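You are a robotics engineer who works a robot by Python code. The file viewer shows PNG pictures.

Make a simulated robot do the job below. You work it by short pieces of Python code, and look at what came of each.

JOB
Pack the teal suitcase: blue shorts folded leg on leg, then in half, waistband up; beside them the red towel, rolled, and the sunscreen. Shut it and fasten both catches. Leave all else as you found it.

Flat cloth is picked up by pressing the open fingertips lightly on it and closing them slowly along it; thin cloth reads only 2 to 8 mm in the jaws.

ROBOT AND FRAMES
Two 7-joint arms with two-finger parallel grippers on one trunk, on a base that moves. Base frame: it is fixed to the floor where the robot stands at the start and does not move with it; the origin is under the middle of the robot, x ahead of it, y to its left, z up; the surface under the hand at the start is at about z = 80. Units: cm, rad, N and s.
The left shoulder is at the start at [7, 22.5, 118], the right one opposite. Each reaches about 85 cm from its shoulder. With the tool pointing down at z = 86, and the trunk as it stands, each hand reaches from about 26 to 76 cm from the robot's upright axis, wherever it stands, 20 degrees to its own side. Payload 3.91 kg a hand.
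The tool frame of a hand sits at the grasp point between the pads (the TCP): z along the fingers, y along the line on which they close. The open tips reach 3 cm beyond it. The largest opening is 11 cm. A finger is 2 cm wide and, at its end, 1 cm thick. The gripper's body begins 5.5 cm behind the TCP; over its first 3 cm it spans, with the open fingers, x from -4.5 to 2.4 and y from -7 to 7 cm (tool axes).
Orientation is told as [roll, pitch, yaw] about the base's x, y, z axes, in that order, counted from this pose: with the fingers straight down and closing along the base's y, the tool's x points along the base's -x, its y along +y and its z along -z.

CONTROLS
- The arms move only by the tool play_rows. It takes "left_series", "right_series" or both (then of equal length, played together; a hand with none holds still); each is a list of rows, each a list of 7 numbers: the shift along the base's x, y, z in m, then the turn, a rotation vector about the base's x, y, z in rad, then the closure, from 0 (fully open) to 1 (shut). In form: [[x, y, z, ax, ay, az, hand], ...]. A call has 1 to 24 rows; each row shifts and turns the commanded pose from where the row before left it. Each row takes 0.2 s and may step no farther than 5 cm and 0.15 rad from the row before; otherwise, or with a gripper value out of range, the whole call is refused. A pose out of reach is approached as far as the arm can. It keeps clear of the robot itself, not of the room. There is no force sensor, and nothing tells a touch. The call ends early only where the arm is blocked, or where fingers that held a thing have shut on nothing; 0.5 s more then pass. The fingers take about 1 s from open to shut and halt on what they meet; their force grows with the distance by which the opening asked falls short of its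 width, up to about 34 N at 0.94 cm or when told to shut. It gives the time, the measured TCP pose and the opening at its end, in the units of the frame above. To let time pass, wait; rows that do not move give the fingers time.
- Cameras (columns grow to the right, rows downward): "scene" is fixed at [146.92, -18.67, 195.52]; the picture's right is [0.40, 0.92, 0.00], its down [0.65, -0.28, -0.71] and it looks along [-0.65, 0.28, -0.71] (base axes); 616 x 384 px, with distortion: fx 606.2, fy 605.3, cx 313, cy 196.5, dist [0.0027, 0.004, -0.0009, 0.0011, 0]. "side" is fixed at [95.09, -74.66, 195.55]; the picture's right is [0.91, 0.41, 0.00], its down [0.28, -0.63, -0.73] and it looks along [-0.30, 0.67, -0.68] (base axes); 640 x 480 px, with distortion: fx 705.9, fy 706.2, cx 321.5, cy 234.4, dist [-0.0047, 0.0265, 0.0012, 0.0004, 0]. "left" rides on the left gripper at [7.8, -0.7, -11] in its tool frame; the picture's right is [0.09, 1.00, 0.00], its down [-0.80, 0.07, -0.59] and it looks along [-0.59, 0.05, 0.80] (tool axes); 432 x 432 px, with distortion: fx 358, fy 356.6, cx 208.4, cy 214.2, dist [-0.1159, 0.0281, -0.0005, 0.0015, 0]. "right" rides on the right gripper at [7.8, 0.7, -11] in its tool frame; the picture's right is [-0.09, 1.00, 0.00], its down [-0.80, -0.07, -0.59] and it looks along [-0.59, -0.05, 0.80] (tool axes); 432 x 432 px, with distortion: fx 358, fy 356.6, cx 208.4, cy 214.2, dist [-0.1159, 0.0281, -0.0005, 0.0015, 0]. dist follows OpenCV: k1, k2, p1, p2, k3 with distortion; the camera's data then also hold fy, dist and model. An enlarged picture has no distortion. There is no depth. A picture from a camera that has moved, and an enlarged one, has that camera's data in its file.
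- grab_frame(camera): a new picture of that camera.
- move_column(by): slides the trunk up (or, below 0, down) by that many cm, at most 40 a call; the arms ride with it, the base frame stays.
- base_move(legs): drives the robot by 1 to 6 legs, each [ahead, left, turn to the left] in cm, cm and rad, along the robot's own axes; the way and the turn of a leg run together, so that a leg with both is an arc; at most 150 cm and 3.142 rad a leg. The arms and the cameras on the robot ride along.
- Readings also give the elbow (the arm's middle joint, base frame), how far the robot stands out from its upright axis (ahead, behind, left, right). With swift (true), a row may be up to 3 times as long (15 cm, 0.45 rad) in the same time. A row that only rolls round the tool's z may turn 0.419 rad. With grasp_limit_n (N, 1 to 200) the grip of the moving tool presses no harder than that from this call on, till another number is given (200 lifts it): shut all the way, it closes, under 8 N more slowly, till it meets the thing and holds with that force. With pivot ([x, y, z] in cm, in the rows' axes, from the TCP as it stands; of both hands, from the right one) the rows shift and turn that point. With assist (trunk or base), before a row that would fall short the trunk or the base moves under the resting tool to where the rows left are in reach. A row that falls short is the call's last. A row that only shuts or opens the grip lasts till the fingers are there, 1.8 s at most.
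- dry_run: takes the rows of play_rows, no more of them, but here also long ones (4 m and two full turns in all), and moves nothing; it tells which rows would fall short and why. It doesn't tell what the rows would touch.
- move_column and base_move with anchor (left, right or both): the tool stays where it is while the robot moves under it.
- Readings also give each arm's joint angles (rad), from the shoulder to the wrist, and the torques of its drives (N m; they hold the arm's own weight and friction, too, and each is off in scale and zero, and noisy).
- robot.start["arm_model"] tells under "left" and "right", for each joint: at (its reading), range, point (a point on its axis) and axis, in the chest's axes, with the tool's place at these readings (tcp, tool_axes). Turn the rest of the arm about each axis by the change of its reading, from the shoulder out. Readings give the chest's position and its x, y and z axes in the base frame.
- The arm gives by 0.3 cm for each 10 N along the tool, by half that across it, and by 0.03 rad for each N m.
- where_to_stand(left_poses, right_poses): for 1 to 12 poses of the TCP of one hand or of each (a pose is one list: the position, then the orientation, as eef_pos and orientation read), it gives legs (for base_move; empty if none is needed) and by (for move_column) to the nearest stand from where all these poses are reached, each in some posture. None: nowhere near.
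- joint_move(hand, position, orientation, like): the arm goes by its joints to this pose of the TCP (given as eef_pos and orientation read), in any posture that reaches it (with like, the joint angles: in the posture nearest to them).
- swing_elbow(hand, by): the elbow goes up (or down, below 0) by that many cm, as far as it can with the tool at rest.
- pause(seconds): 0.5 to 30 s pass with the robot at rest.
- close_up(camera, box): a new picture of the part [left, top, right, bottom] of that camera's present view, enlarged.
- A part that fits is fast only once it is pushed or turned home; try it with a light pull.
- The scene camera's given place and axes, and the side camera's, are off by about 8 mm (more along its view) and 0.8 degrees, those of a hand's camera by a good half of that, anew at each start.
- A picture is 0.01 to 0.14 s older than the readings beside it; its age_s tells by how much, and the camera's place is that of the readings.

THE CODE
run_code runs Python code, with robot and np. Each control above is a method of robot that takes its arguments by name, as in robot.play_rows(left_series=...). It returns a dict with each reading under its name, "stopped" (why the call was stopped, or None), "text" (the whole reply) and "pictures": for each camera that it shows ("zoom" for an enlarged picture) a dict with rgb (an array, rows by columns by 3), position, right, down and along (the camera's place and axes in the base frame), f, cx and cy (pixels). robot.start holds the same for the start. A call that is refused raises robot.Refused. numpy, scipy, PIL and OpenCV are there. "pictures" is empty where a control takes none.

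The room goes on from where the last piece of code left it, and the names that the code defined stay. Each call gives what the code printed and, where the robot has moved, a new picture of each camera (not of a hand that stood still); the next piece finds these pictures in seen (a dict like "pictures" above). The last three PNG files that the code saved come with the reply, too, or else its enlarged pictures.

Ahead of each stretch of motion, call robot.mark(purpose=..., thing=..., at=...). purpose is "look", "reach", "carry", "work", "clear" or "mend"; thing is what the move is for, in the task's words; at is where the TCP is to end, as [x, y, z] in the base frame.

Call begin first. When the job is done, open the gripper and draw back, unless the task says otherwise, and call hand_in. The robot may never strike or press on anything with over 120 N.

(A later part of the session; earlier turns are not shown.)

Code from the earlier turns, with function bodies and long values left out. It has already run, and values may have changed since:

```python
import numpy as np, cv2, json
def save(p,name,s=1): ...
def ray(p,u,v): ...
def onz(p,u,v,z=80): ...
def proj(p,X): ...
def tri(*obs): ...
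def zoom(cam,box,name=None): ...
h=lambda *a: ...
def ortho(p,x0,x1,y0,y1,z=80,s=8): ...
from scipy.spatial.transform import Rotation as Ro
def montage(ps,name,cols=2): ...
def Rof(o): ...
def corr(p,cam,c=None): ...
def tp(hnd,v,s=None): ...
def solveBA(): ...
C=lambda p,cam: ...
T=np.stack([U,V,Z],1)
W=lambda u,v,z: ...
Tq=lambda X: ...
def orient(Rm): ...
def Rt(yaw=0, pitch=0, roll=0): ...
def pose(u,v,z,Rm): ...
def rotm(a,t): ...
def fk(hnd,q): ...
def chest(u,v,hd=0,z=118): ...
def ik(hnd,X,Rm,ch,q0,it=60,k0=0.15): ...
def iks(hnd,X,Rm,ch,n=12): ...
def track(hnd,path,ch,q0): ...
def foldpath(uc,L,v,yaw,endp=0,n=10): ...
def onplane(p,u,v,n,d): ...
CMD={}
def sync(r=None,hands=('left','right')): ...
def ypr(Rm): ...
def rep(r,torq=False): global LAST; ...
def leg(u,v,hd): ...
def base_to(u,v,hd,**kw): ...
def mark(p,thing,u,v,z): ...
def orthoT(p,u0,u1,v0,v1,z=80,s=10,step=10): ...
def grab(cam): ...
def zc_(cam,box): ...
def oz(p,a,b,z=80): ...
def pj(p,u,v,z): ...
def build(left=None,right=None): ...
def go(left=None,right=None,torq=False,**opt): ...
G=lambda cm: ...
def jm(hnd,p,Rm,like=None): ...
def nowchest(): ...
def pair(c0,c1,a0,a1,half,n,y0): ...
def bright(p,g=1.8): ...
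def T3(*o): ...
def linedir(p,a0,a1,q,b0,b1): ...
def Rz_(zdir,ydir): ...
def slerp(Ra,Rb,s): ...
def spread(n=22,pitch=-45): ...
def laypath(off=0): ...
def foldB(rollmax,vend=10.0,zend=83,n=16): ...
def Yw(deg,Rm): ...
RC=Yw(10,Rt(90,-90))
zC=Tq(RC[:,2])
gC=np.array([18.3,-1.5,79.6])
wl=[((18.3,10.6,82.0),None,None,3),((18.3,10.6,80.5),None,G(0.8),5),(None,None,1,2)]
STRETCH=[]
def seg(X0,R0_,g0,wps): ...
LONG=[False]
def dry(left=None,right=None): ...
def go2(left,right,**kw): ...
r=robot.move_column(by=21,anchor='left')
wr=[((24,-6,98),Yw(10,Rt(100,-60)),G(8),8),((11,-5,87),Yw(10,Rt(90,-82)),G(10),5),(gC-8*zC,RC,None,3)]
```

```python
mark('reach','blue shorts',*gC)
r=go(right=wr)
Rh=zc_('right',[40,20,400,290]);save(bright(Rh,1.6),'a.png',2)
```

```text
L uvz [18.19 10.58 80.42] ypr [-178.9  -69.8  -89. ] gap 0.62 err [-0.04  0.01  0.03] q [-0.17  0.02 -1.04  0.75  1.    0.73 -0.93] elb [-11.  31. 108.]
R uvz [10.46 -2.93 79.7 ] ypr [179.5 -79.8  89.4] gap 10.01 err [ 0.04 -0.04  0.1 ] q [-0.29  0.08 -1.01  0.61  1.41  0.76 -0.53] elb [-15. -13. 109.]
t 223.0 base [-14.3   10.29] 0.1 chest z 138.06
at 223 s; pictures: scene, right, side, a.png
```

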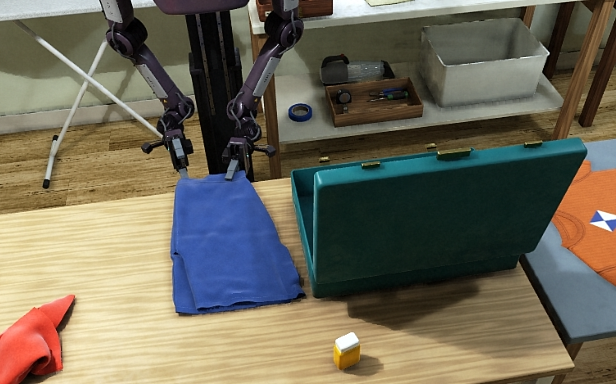

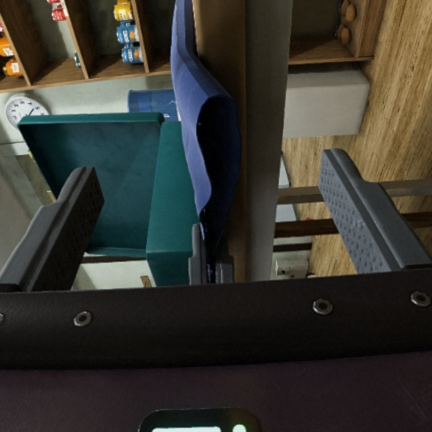

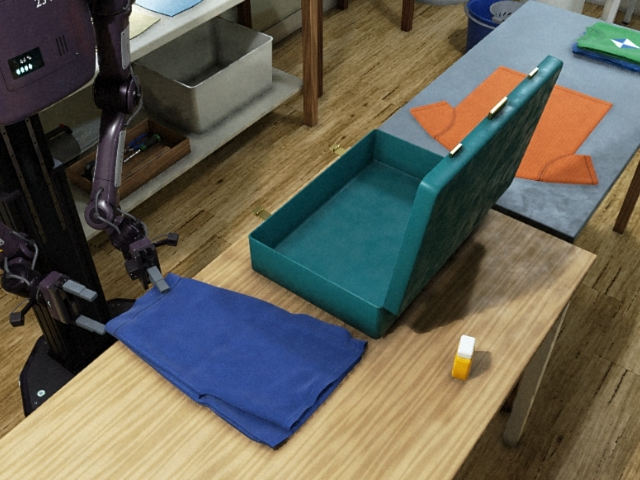

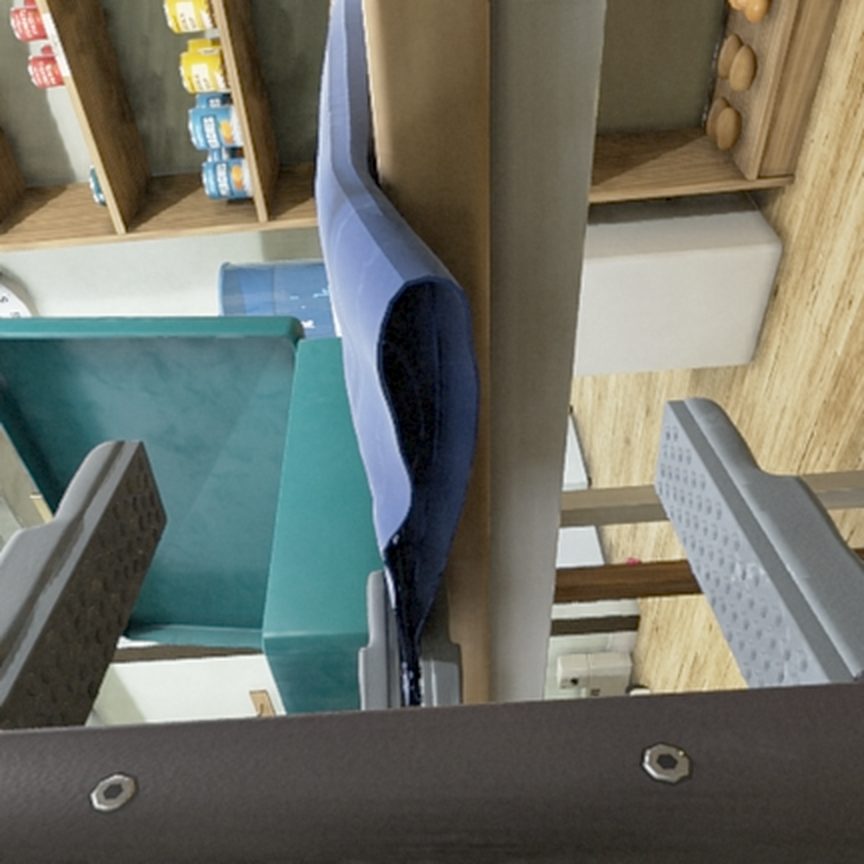

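```python
gC=np.array([17.9,-2.0,79.6])
r=go(right=[(gC,None,G(8),4),(gC+[0,0,.7],None,G(0.8),6),(None,None,1,2)])
# both hands as one rigid pair
PL0=Tq(CMD['left'][0]);PR0=Tq(CMD['right'][0]);RL0=CMD['left'][1];RR0=CMD['right'][1]
def pairwp(u,dv,z,pit,n,spread=0):
    Rp=T@rotm(np.array([0,1.,0]),np.radians(pit+90))@T.T
    return ((u,PL0[1]+dv+spread/2,z),Rp@RL0,None,n),((u,PR0[1]+dv-spread/2,z),Rp@RR0,None,n)
def pairpath(lst):
    w=[pairwp(*x) for x in lst];return [x[0] for x in w],[x[1] for x in w]
wl,wr=pairpath([(19,0,84,-86,2),(24,0,98,-78,5),(32,0,120,-68,7),(38,0,137,-60,6)])
dry(left=wl,right=wr)
```

```text
L uvz [18.21 10.57 80.41] ypr [-178.9  -69.8  -89. ] gap 0.62 err [-0.02 -0.    0.02] q [-0.17  0.02 -1.04  0.74  1.    0.73 -0.93] elb [-11.  31. 108.]
R uvz [17.93 -2.04 80.4 ] ypr [178.2 -79.9  88.4] gap 0.68 err [ 0.03 -0.04  0.1 ] q [-0.23  0.16 -0.96  0.83  1.15  0.68 -0.76] elb [-13. -16. 109.]
t 230.5 base [-14.3   10.29] 0.1 chest z 138.1
every row is in reach
at 231 s; pictures: scene, right, side
```

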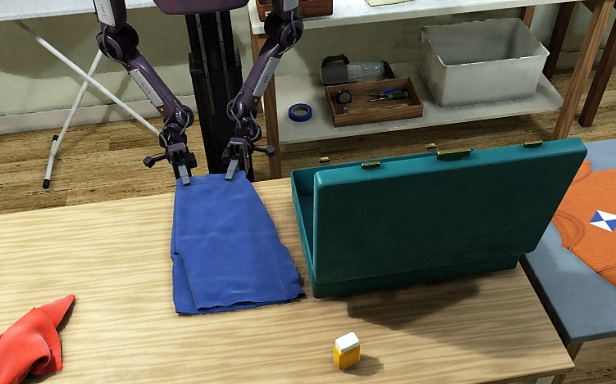

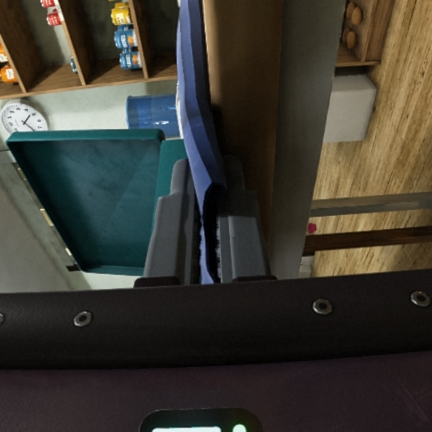

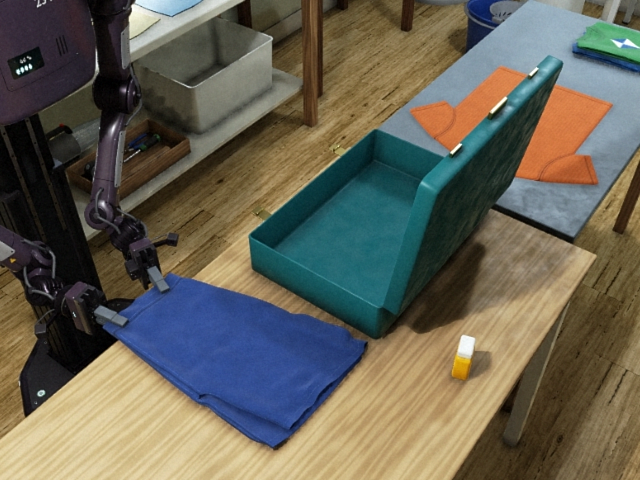

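```python
wl,wr=pairpath([(19,0,84,-86,2,-.2),(25,0,98,-78,5,-.3),(35,0,120,-68,8,-.3),(42,0,141.5,-60,9,-.3)])
dry(left=wl,right=wr)
mark('carry','blue shorts',42,-2,141.5)
r=go2(wl,wr)
a=zc_('scene',[90,20,330,300]);b=zc_('side',[60,100,340,420])
save(bright(a,1.6),'a.png',2);save(bright(b,1.6),'b.png',2)
```

```text
every row is in reach
L uvz [ 42.07  10.54 141.44] ypr [-120.5  -54.4  -36. ] gap 0.62 err [ 0.07  0.12 -0.06] q [ 0.73 -0.22 -0.39  2.03  0.14 -1.7  -1.41] elb [ 14.  25. 118.]
R uvz [ 42.07  -1.83 141.51] ypr [106.5 -58.3  19.5] gap 0.68 err [0.07 0.02 0.01] q [ 0.71 -0.24 -0.07  2.14 -0.3  -1.82 -1.29] elb [ 14.  -5. 117.]
t 236.5 base [-14.3   10.29] 0.1 chest z 138.09
at 237 s; pictures: scene, right, left, side, a.png, b.png
```

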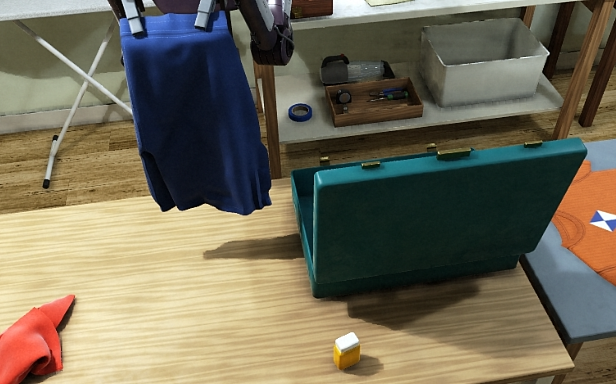

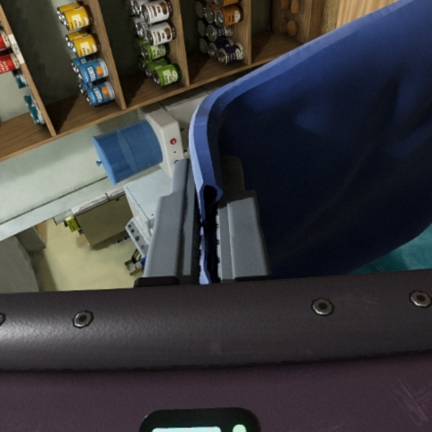

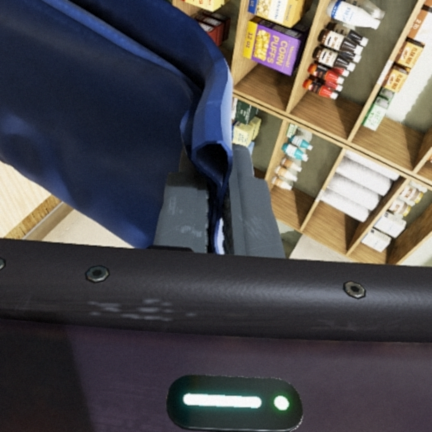

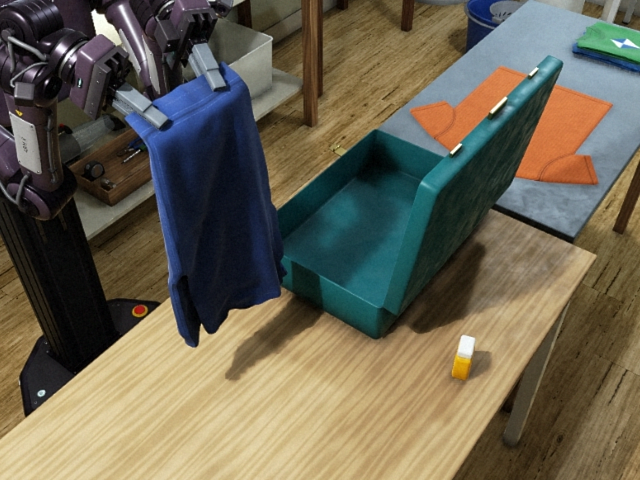

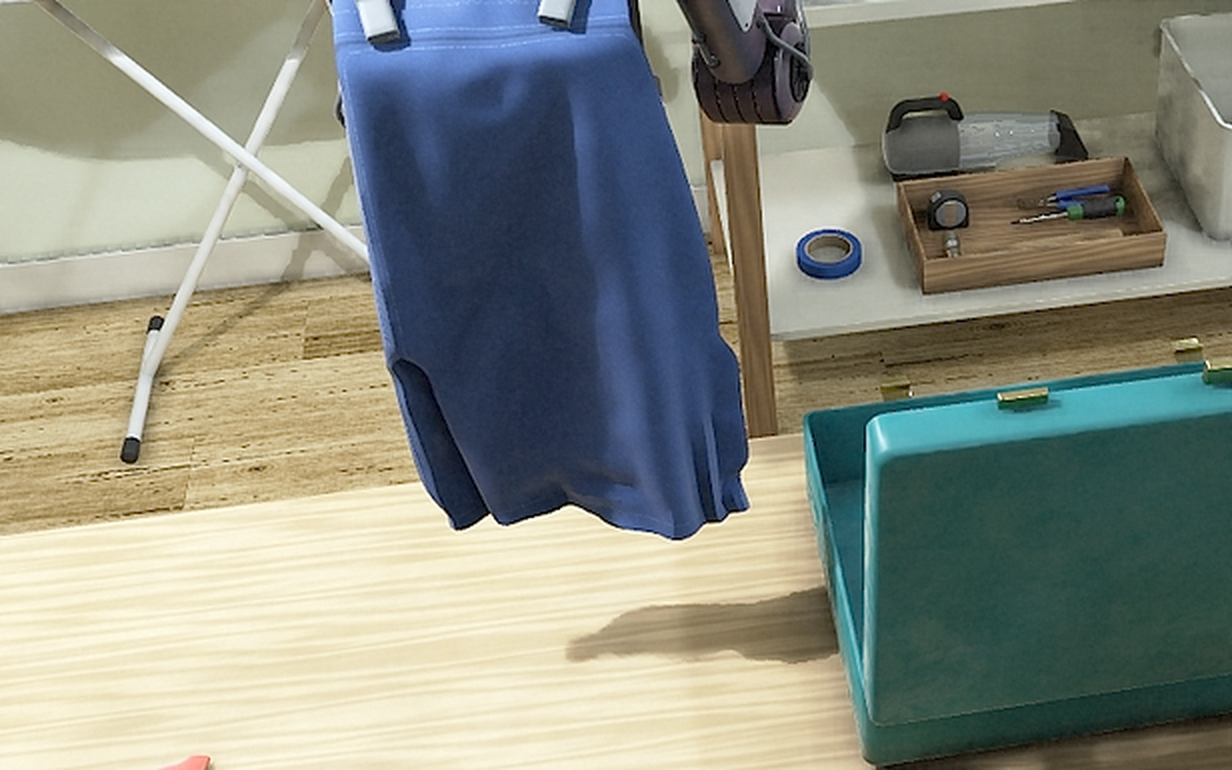

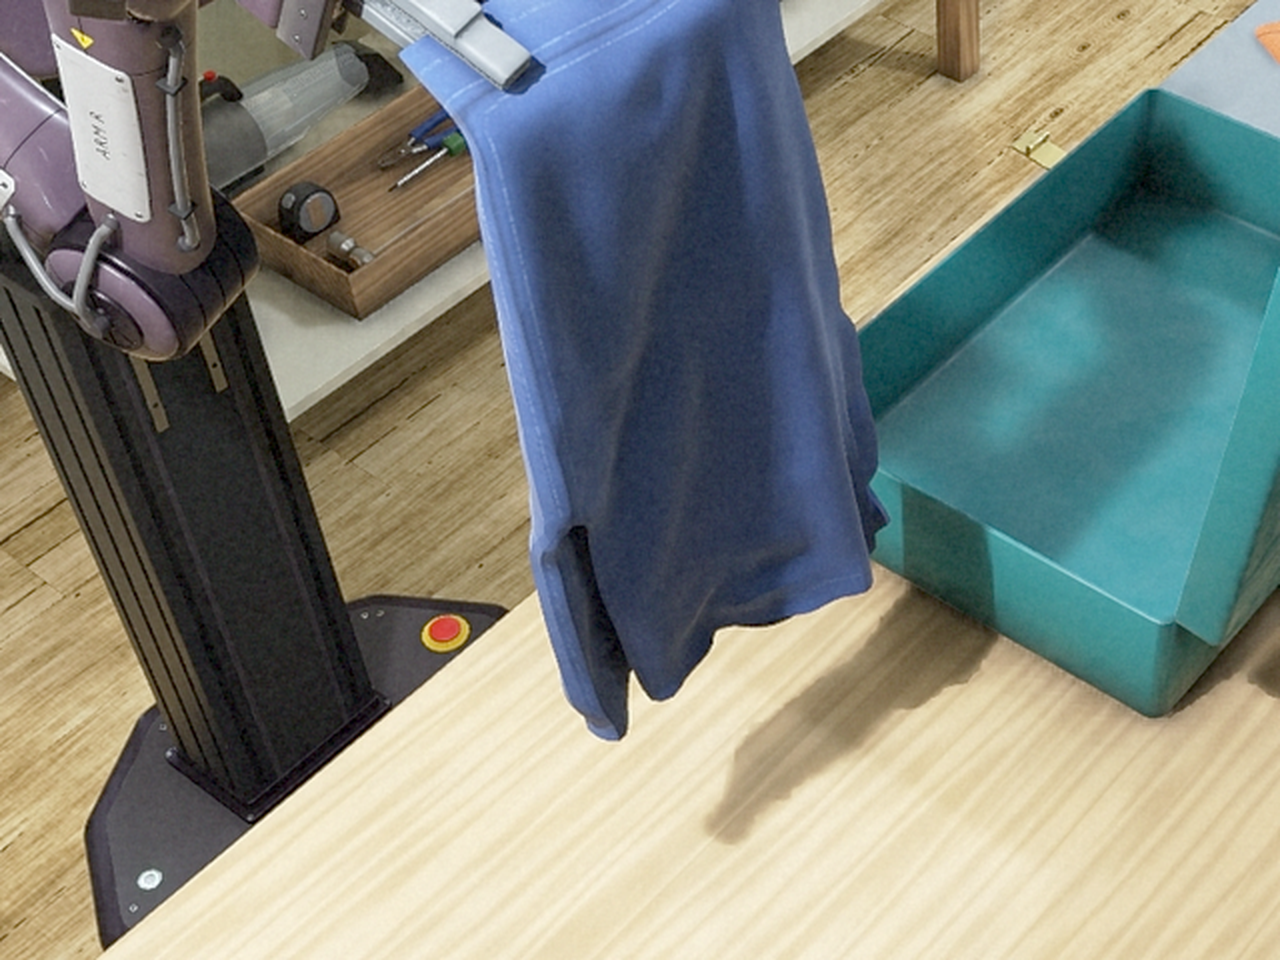

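```python
print('inner hem back',T3((a,458,529,2),(b,618,740,2)))
print('inner hem front',T3((a,502,524,2),(b,663,700,2)))
print('pleat',T3((a,678,539,2),(b,868,590,2)))
print('outer',T3((a,748,508,2),(b,888,522,2)))
print('crotch',T3((a,398,358,2),(b,575,527,2)))
def zlay(off=0,dv=0):
    return [(33.5+off,dv,130,-55,5,-.3),(35.5+off,dv,126.3,-55,2,-.3),(40+off,dv,123.5,-55,2,-.3),(58+off,dv,106,-50,8,-.3),(52+off,dv,100,-35,3,-.3),(44+off,dv,91,-20,4,-.3),(39.5+off,dv,85.5,-5,3,-.3)]
for u0 in (-14.3,-9,-4):
    wl,wr=pairpath(zlay(-14.3-u0,0));print(u0);dry(left=wl,right=wr)
```

```text
inner hem back (array([46.93, -4.67, 96.97]), [0.02, 0.02])
inner hem front (array([47.11, -1.03, 97.07]), [0.04, 0.04])
pleat (array([51.05, 13.22, 96.5 ]), [0.02, 0.02])
outer (array([47.64, 19.37, 95.4 ]), [0.1, 0.1])
crotch (array([ 47.95,  -5.5 , 116.43]), [0.04, 0.04])
-14.3
every row is in reach
-9
left hand would fall short: row 18 (row 18: the arm would meet the robot's body; short by 1.2 cm and 0.035 rad; another posture of the arm reaches the last pose; with assist the robot looks for a place from which the rows are in reach)
right hand would fall short: row 4, 5, 8 (row 4: joint 4, 5 at its end (1 is at the shoulder); short by 2.9 cm and 0.017 rad; another posture of the arm reaches the last pose; with assist the robot looks for a place from which the rows are in reach)
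-4
left hand would fall short: row 4, 8 (row 4: the arm would meet the robot's body; short by 2.4 cm and 0.017 rad; another posture of the arm reaches the last pose; with assist the robot looks for a place from which the rows are in reach)
right hand would fall short: row 3, 4, 5, 6, 8 (row 3: joint 4, 6 at its end (1 is at the shoulder); short by 2.9 cm and 0.017 rad; another posture of the arm reaches the last pose; with assist the robot looks for a place from which the rows are in reach)
at 238 s; pictures: scene, side
```

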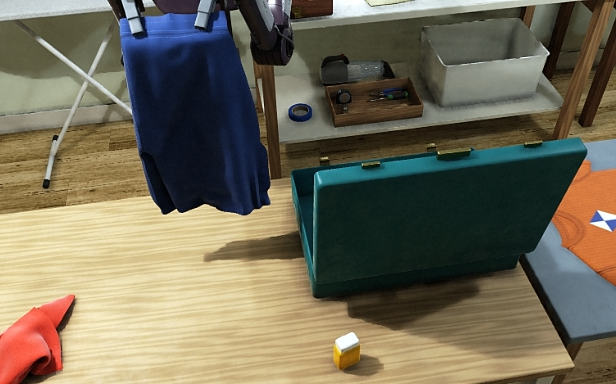

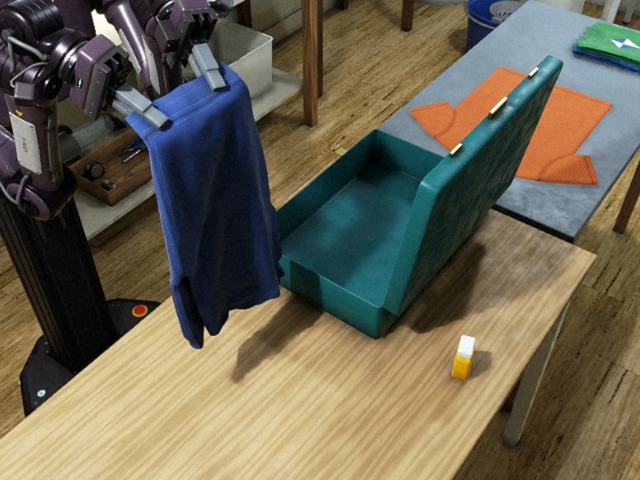

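```python
def stroke1(off=0,dv=0): return [(29.5+off,dv,131,-60,4,-.3),(29.7+off,dv,125.7,-60,3,-.3),(32+off,dv,124.2,-60,2,-.3),(35+off,dv,122.3,-60,2,-.3),(40+off,dv,118,-58,3,-.3),(55+off,dv,103,-52,8,-.3)]
def stroke2(off=0,dv=0): return [(50+off,dv,99,-38,3,-.3),(44+off,dv,92,-20,4,-.3),(40.5+off,dv,85.3,-5,4,-.3)]
wl,wr=pairpath(stroke1(4,0)+stroke2(4,0));dry(left=wl,right=wr)
mark('carry','blue shorts',38.3,33,141.5)
r=base_to(-18.3,45.3,0)
```

```text
every row is in reach
L uvz [ 38.01  45.51 141.43] ypr [-120.5  -54.4  -36. ] gap 0.62 err [0. 0. 0.] q [ 0.76 -0.19 -0.44  2.02  0.31 -1.71 -1.51] elb [ 10.  61. 118.]
R uvz [ 37.97  33.16 141.58] ypr [106.5 -58.4  19.4] gap 0.68 err [0. 0. 0.] q [ 0.71 -0.17 -0.13  2.14 -0.13 -1.82 -1.37] elb [ 10.  28. 117.]
t 242.7 base [-18.31  45.06] -0.1 chest z 138.03
at 243 s; pictures: scene, right, left, side
```

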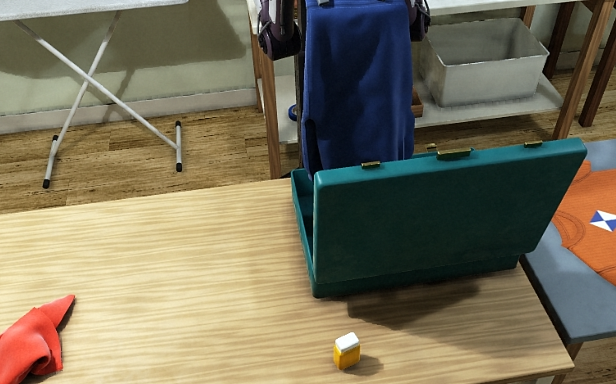

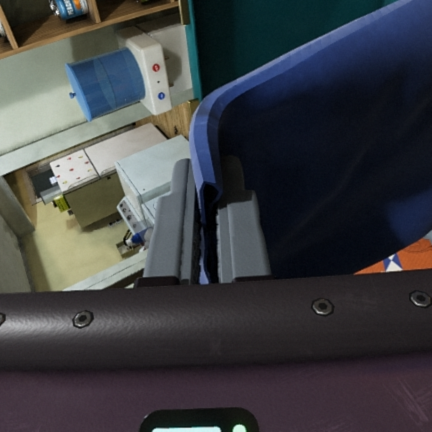

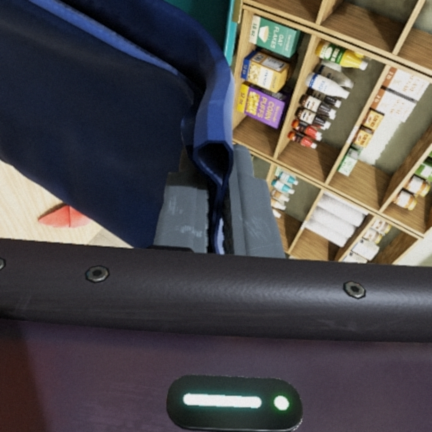

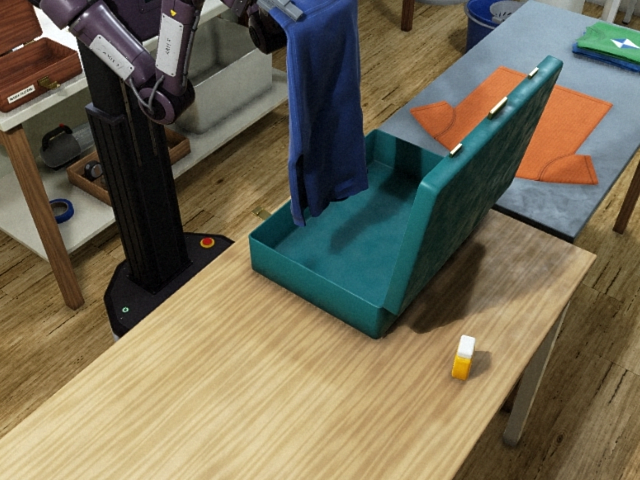

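```python
DV=35.1
s1=[(33,DV,134,-60,4,-.3),(29.8,DV,129,-60,4,-.3),(29.8,DV,125.7,-60,3,-.3)]+stroke1(0,DV)[2:]
wl,wr=pairpath(s1);dry(left=wl,right=wr)
mark('carry','blue shorts',55,33,103)
r=go2(wl,wr)
b=zc_('side',[240,110,480,330]);save(bright(b,1.5),'b.png',2)
```

```text
every row is in reach
L uvz [ 55.12  45.39 102.95] ypr [-113.6  -47.7  -30.8] gap 0.62 err [ 0.12 -0.14 -0.05] q [ 0.56 -0.13 -0.24  1.06 -0.18 -0.67 -1.26] elb [  6.  63. 114.]
R uvz [ 55.09  33.07 102.86] ypr [102.2 -51.1  15.7] gap 0.68 err [ 0.09 -0.18 -0.14] q [ 0.49  0.07 -0.26  1.23 -0.16 -0.75 -1.19] elb [  5.  21. 112.]
t 252.4 base [-18.3   45.05] -0.1 chest z 138.0
at 253 s; pictures: scene, right, left, side, b.png
```

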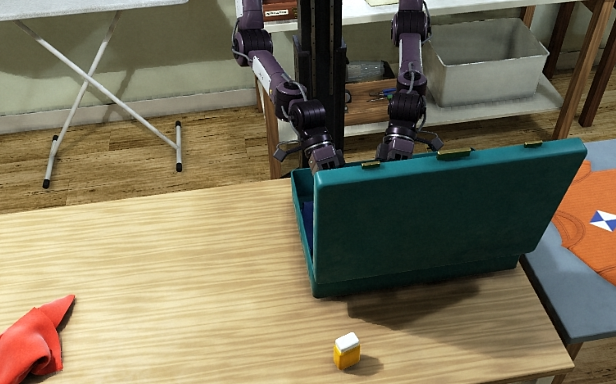

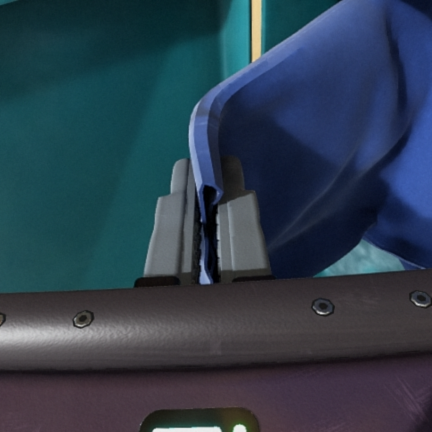

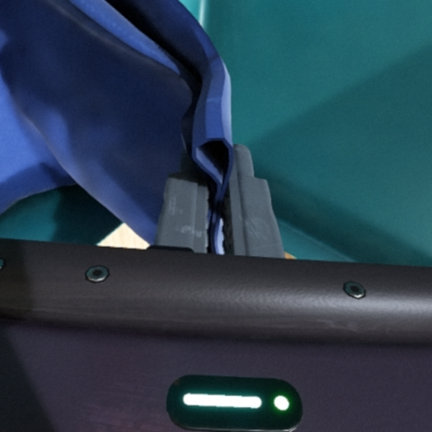

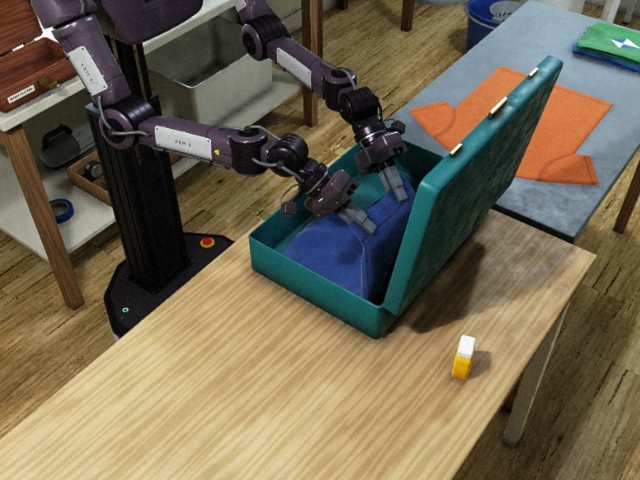

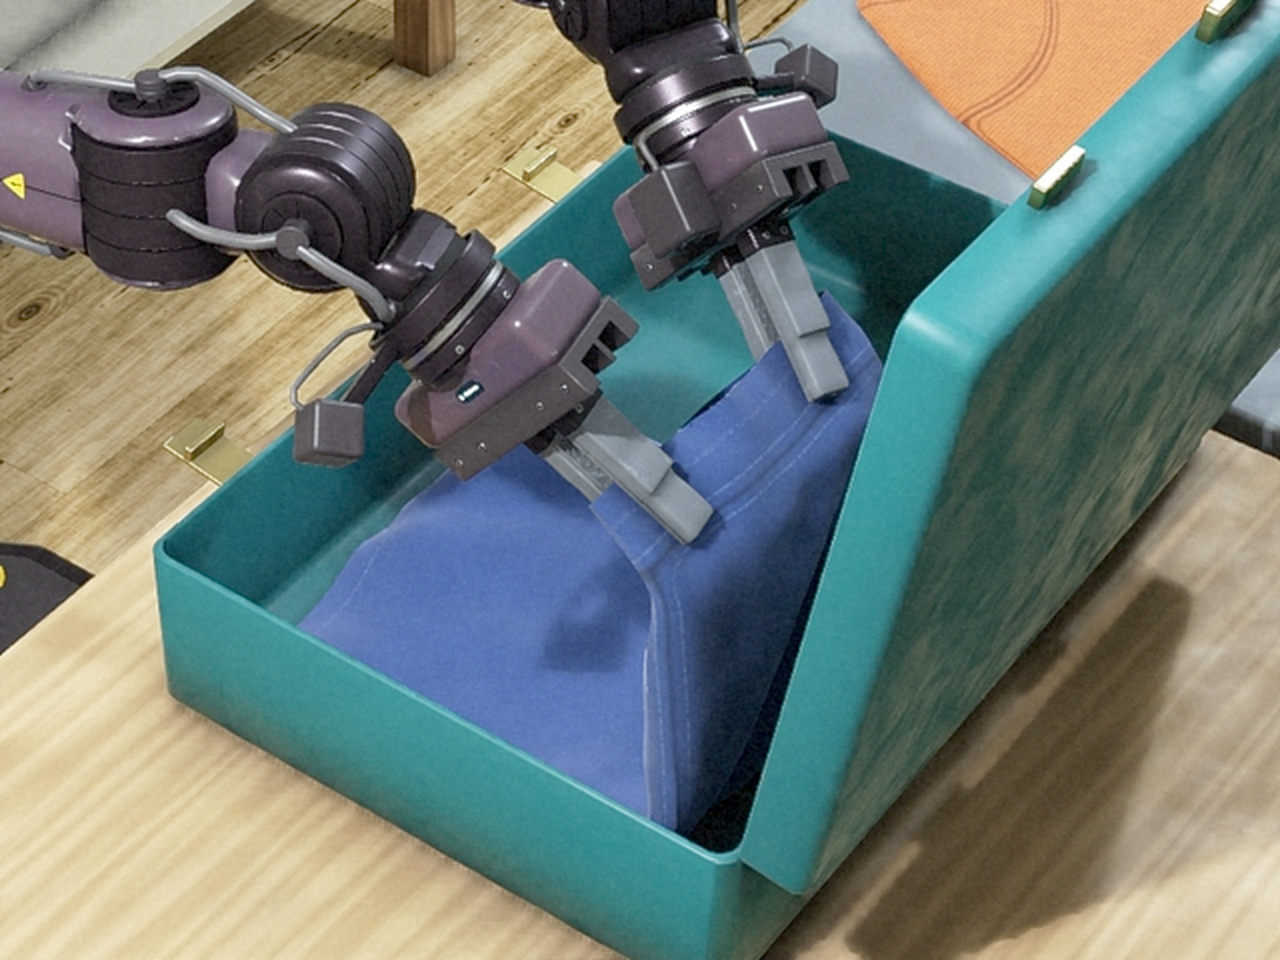

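```python
for px in ((300,625),(362,545),(440,478),(690,422),(750,372)): print(px,oz(b,px[0]/2,px[1]/2,81.3))
print('case corners',oz(b,157/2,548/2,90.5),oz(b,730/2,862/2,90.5))
```

```text
(300, 625) [34.11 33.75 81.3 ]
(362, 545) [32.98 40.47 81.3 ]
(440, 478) [33.14 47.23 81.3 ]
(690, 422) [41.63 59.29 81.3 ]
(750, 372) [41.99 64.93 81.3 ]
case corners [31.1  26.81 90.5 ] [64.94 26.58 90.5 ]
at 253 s; pictures: none, as the robot has not moved
```

```python
wl,wr=pairpath([(50,DV,99.8,-38,3,-.3),(43,DV,93.3,-18,4,-.3),(38,DV,86.4,3,5,-.3)]);dry(left=wl,right=wr)
mark('work','blue shorts',38,33,86.4)
r=go2(wl,wr)
b=zc_('side',[240,110,480,330]);save(bright(b,1.5),'b.png',2)
```

```text
every row is in reach
L uvz [38.06 45.37 86.34] ypr [-89.    3.  -20.3] gap 0.62 err [ 0.06 -0.15 -0.06] q [ 0.57 -0.2   0.01  0.73 -0.63 -1.26 -0.85] elb [  6.  61. 114.]
R uvz [38.02 33.11 86.31] ypr [89.5  2.9 10.1] gap 0.68 err [ 0.02 -0.14 -0.09] q [ 0.46 -0.11  0.06  0.97 -0.44 -1.46 -1.13] elb [  4.  26. 112.]
t 255.9 base [-18.3   45.05] -0.1 chest z 137.99
at 256 s; pictures: scene, right, left, side, b.png
```

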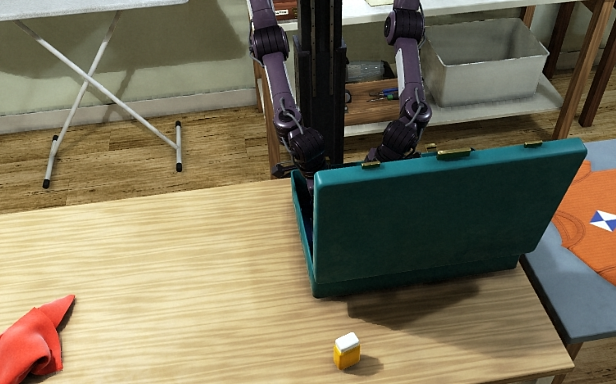

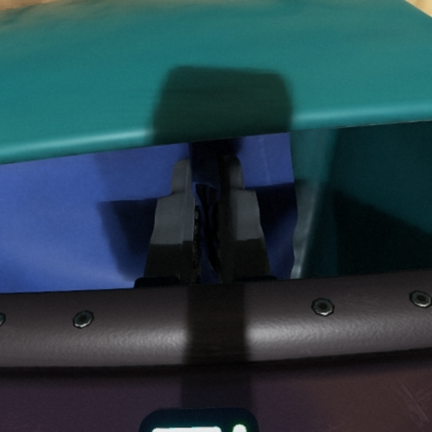

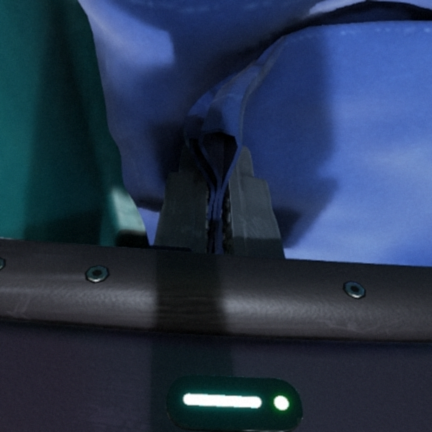

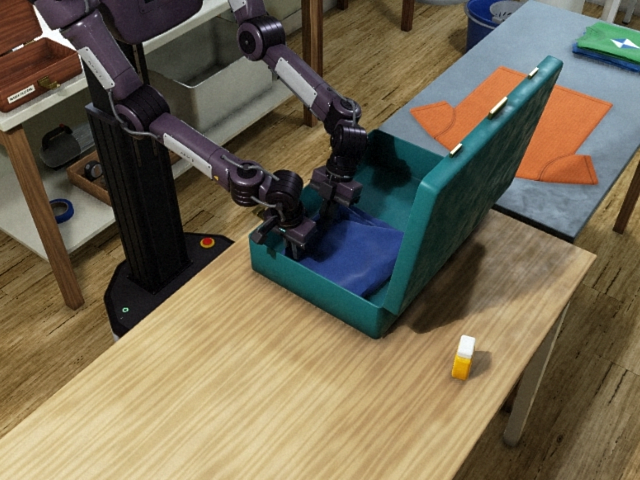

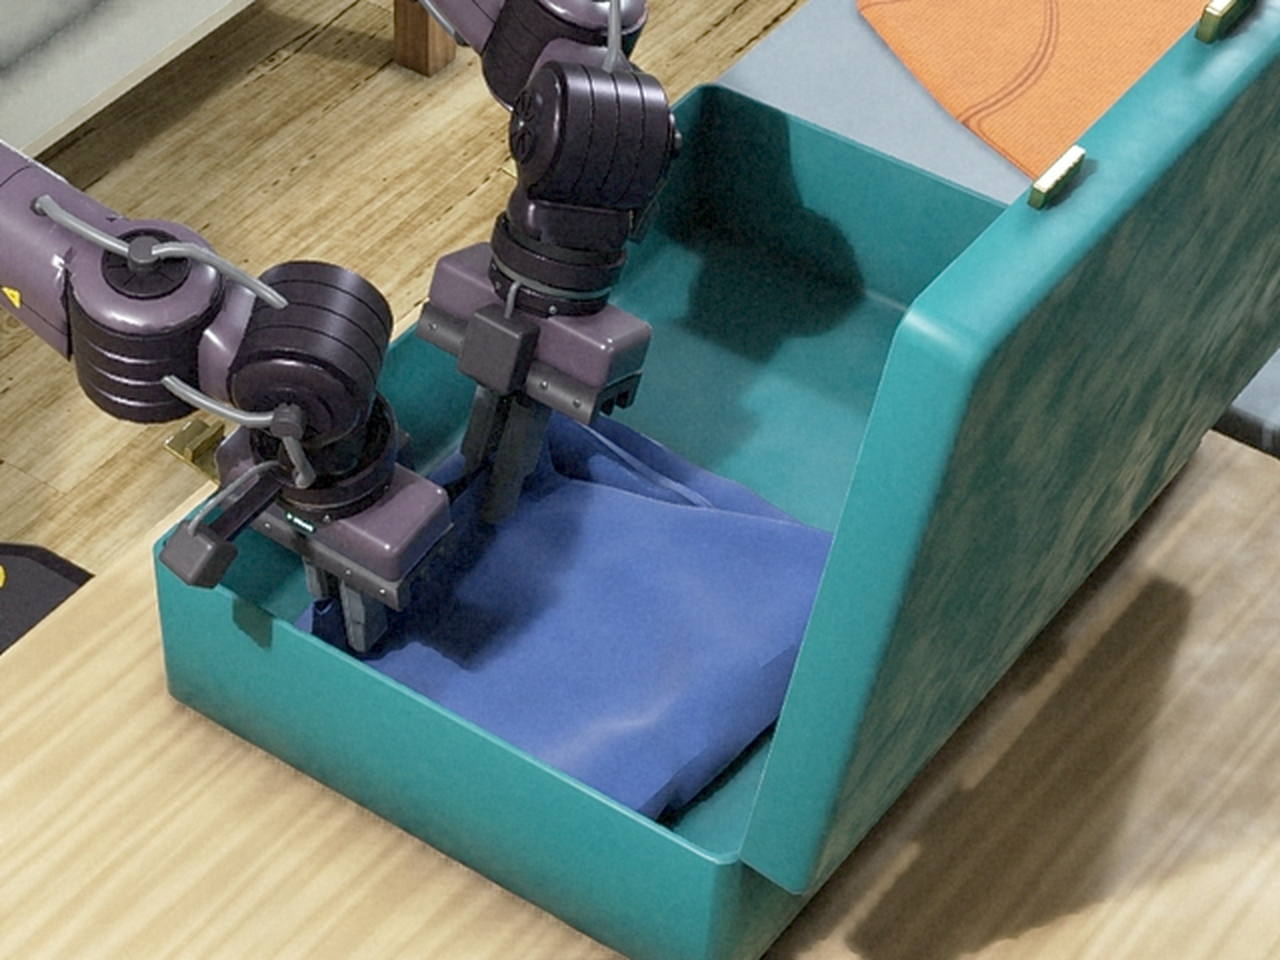

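```python
mark('clear','blue shorts',40,31,104)
wl=[(None,None,G(2),2),(None,None,G(5),2),((37.6,45.5,89),None,None,2),((37.6,46,95),None,None,2),((41,52,104),Rt(270,-10),None,4)]
wr=[(None,None,G(2),2),(None,None,G(5),2),((37.6,33.2,89),None,None,2),((37.6,33,95),None,None,2),((41,31,104),Rt(90,-10),None,4)]
dry(left=wl,right=wr)
r=go(wl,wr)
b=zc_('side',[240,110,480,330]);save(bright(b,1.5),'b.png',2)
Lh=zc_('left',[0,0,432,260]);Rh=zc_('right',[0,0,432,290]);montage([bright(Lh,1.5),bright(Rh,1.5)],'m.png')
```

```text
every row is in reach
L uvz [ 40.85  51.84 103.98] ypr [-90.1 -10.2  -0.1] gap 5.02 err [-0.15 -0.16 -0.02] q [ 1.47  0.28 -1.67  1.2  -1.3  -0.19  0.9 ] elb [ 18.  74. 135.]
R uvz [ 40.94  30.88 103.96] ypr [90.1 -9.9  0.3] gap 4.99 err [-0.06 -0.12 -0.04] q [ 0.52 -0.18  0.13  1.4  -0.97 -1.82 -0.68] elb [  5.  28. 113.]
t 263.3 base [-18.3   45.05] -0.1 chest z 138.03
at 263 s; pictures: scene, right, left, side, b.png, m.png
```

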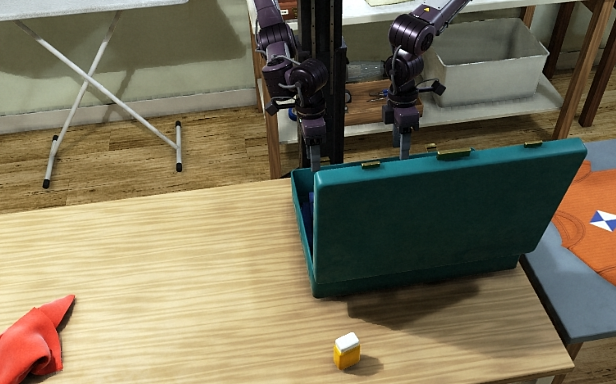

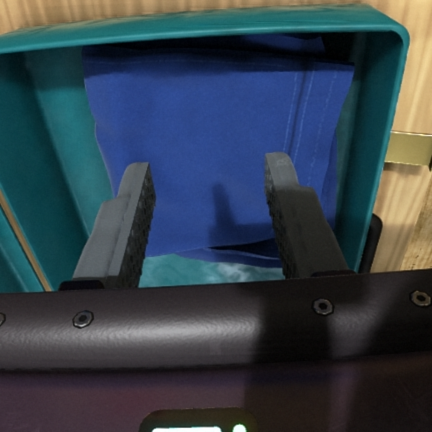

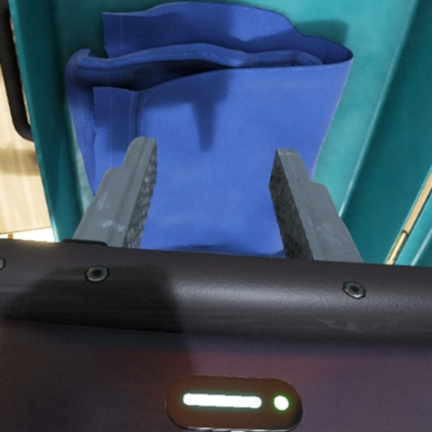

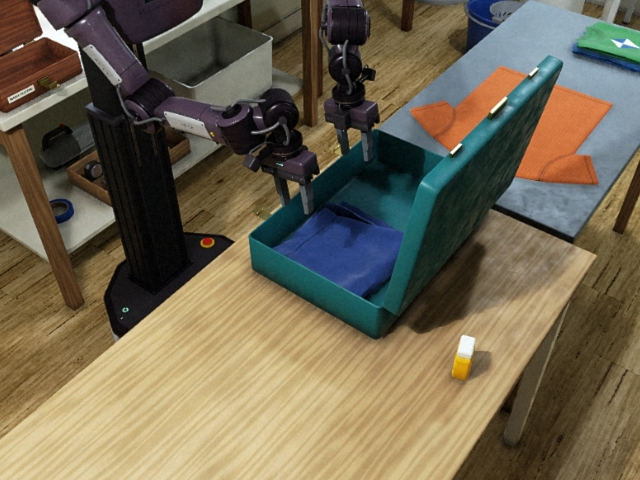

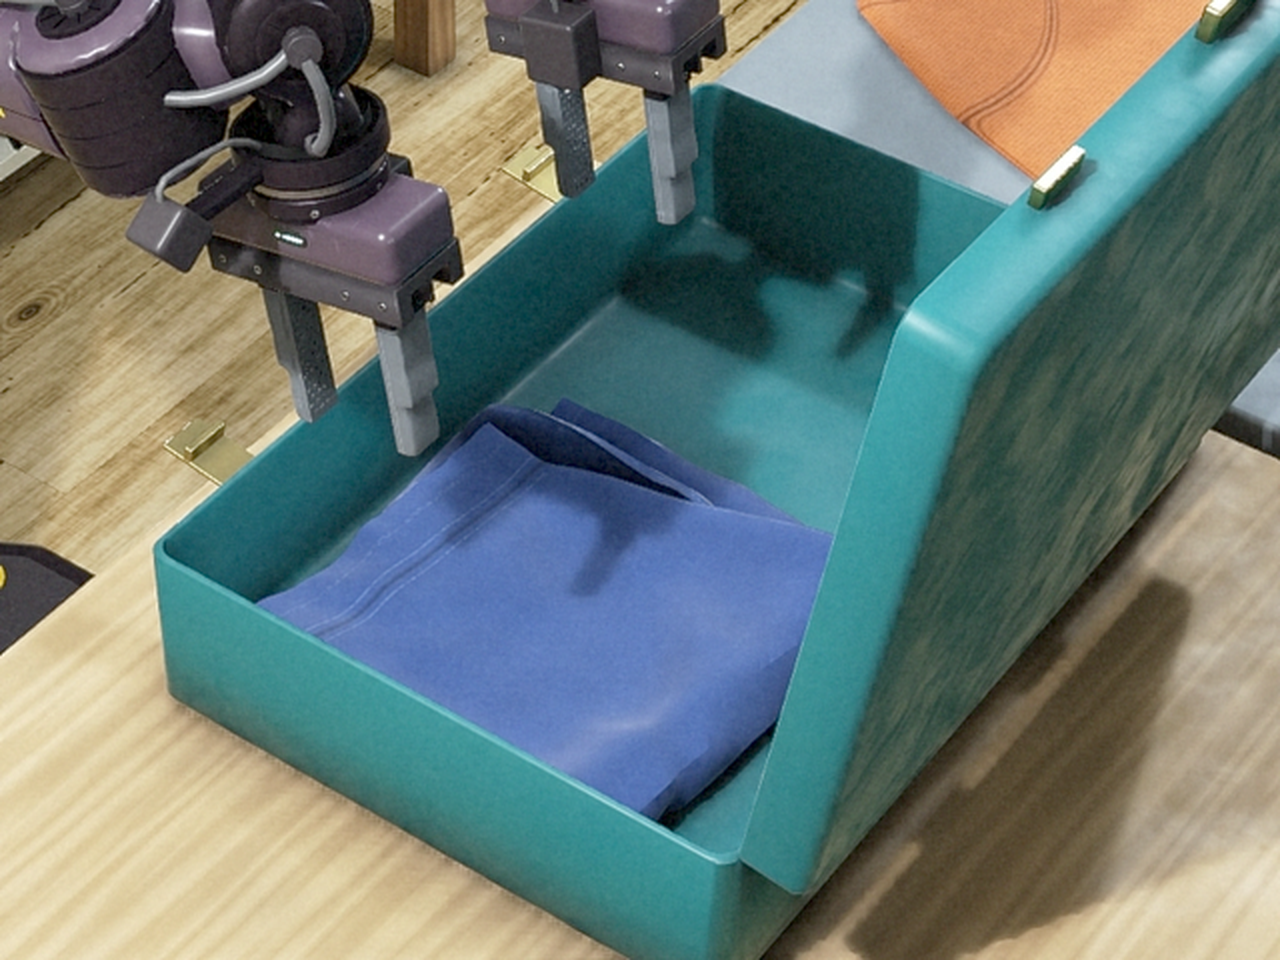

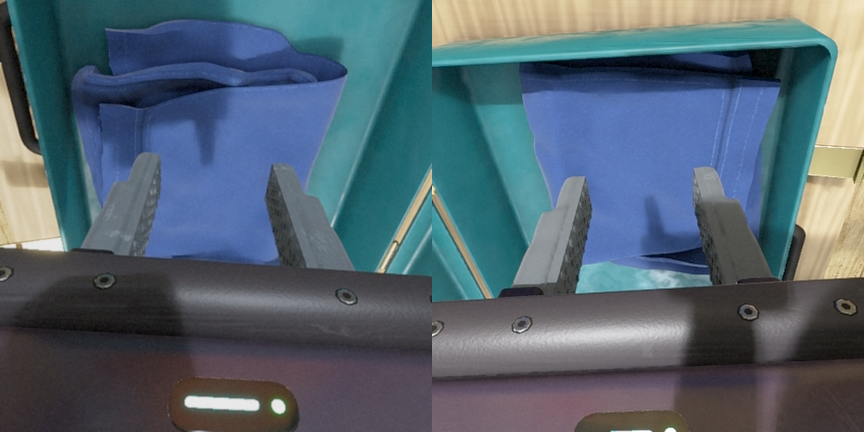

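```python
L5=zc_('left',[50,0,370,170]);save(bright(L5,1.5),'a.png',2.5)
save(orthoT(bright and {**Lh,'rgb':bright(Lh,1.5)},26,70,22,80,z=82,s=16),'o1.png');save(orthoT({**Rh,'rgb':bright(Rh,1.5)},26,70,22,80,z=82,s=16),'o2.png')
```

```text
at 263 s; pictures: a.png, o1.png, o2.png
```

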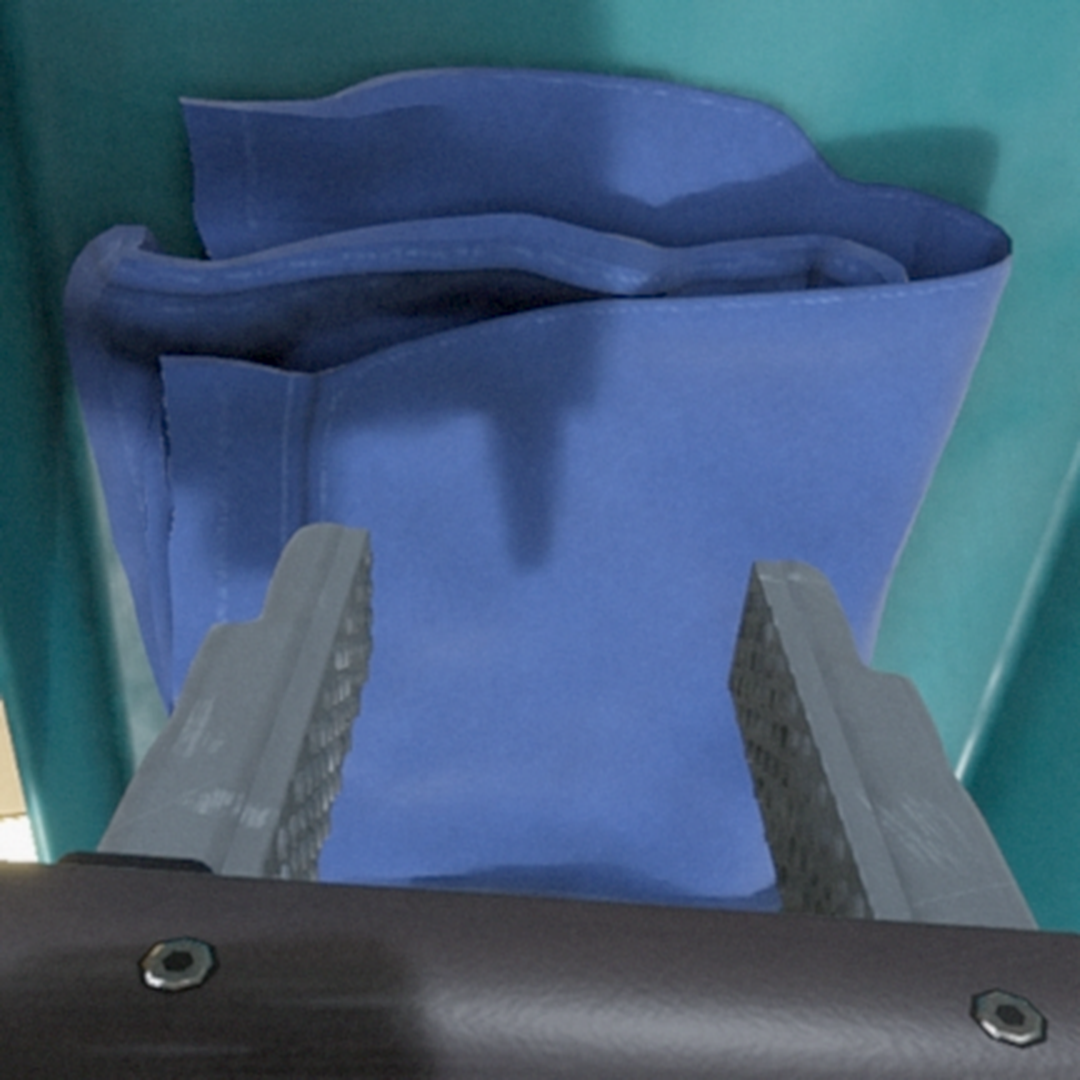

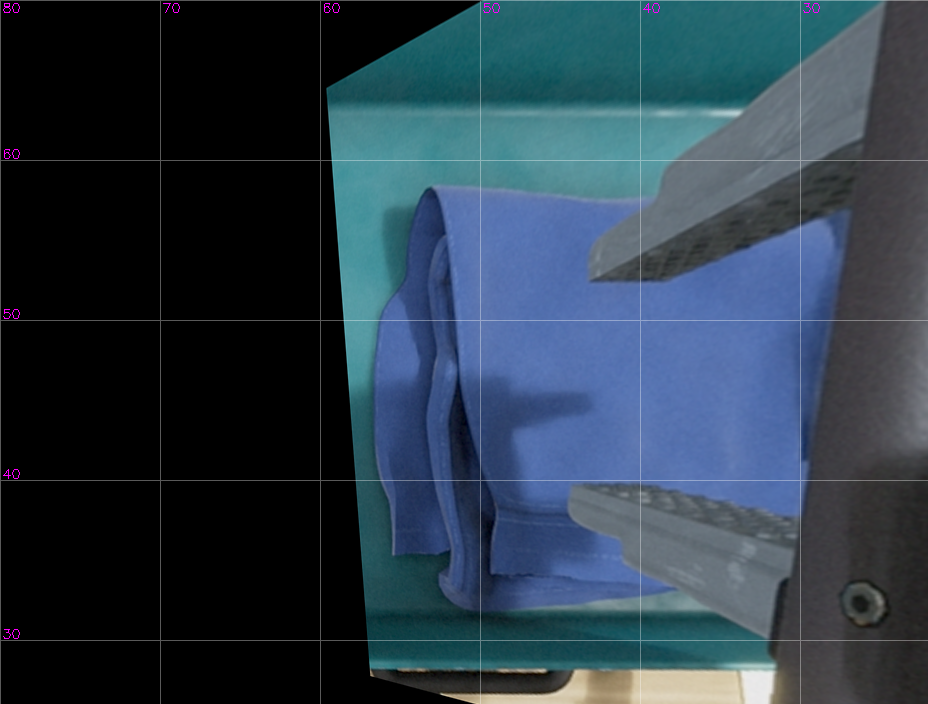

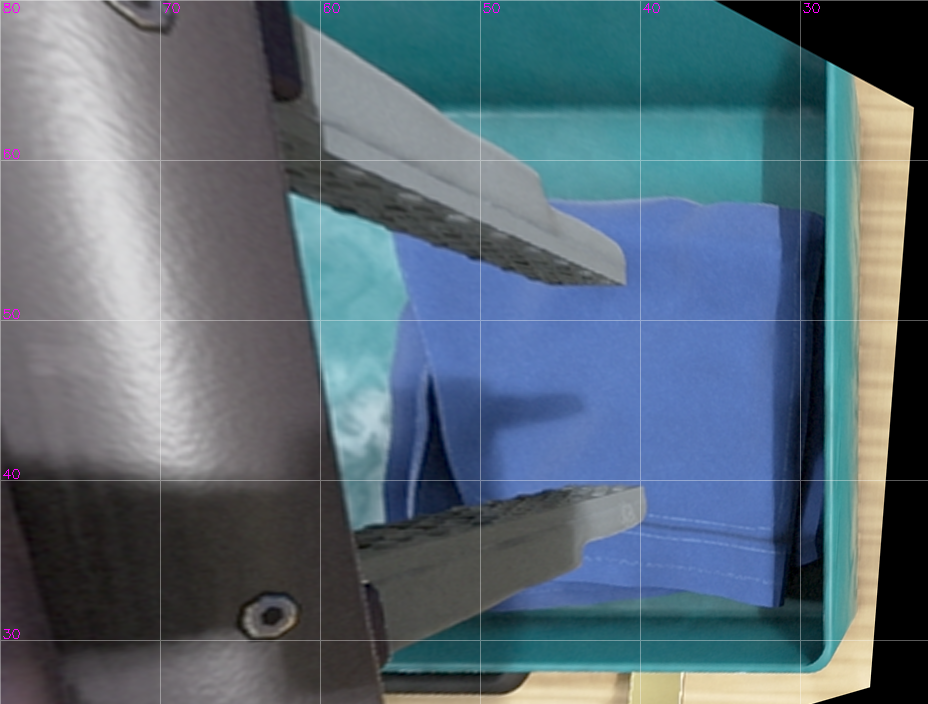

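```python
b2=zc_('side',[315,180,415,255]);save(bright(b2,1.6),'b.png',2)
R5=zc_('right',[190,220,320,290]);save(bright(R5,2),'c.png',1.5)
print('waist corner',T3((L5,162,357,2.5),(b,487,420,2)))
print('lip corner',T3((L5,110,262,2.5),(b,497,405,2)))
print('lip crest',T3((L5,520,222,2.5),(b,640,468,2)))
print('outer corner',T3((L5,182,99,2.5),(b,562,398,2)))
```

```text
waist corner (array([34.44, 49.95, 84.26]), [0.09, 0.09])
lip corner (array([33.47, 52.02, 83.45]), [0.03, 0.03])
lip crest (array([43.13, 53.03, 83.19]), [0.6, 0.6])
outer corner (array([35.45, 55.52, 82.53]), [0.02, 0.02])
at 263 s; pictures: b.png, c.png
```

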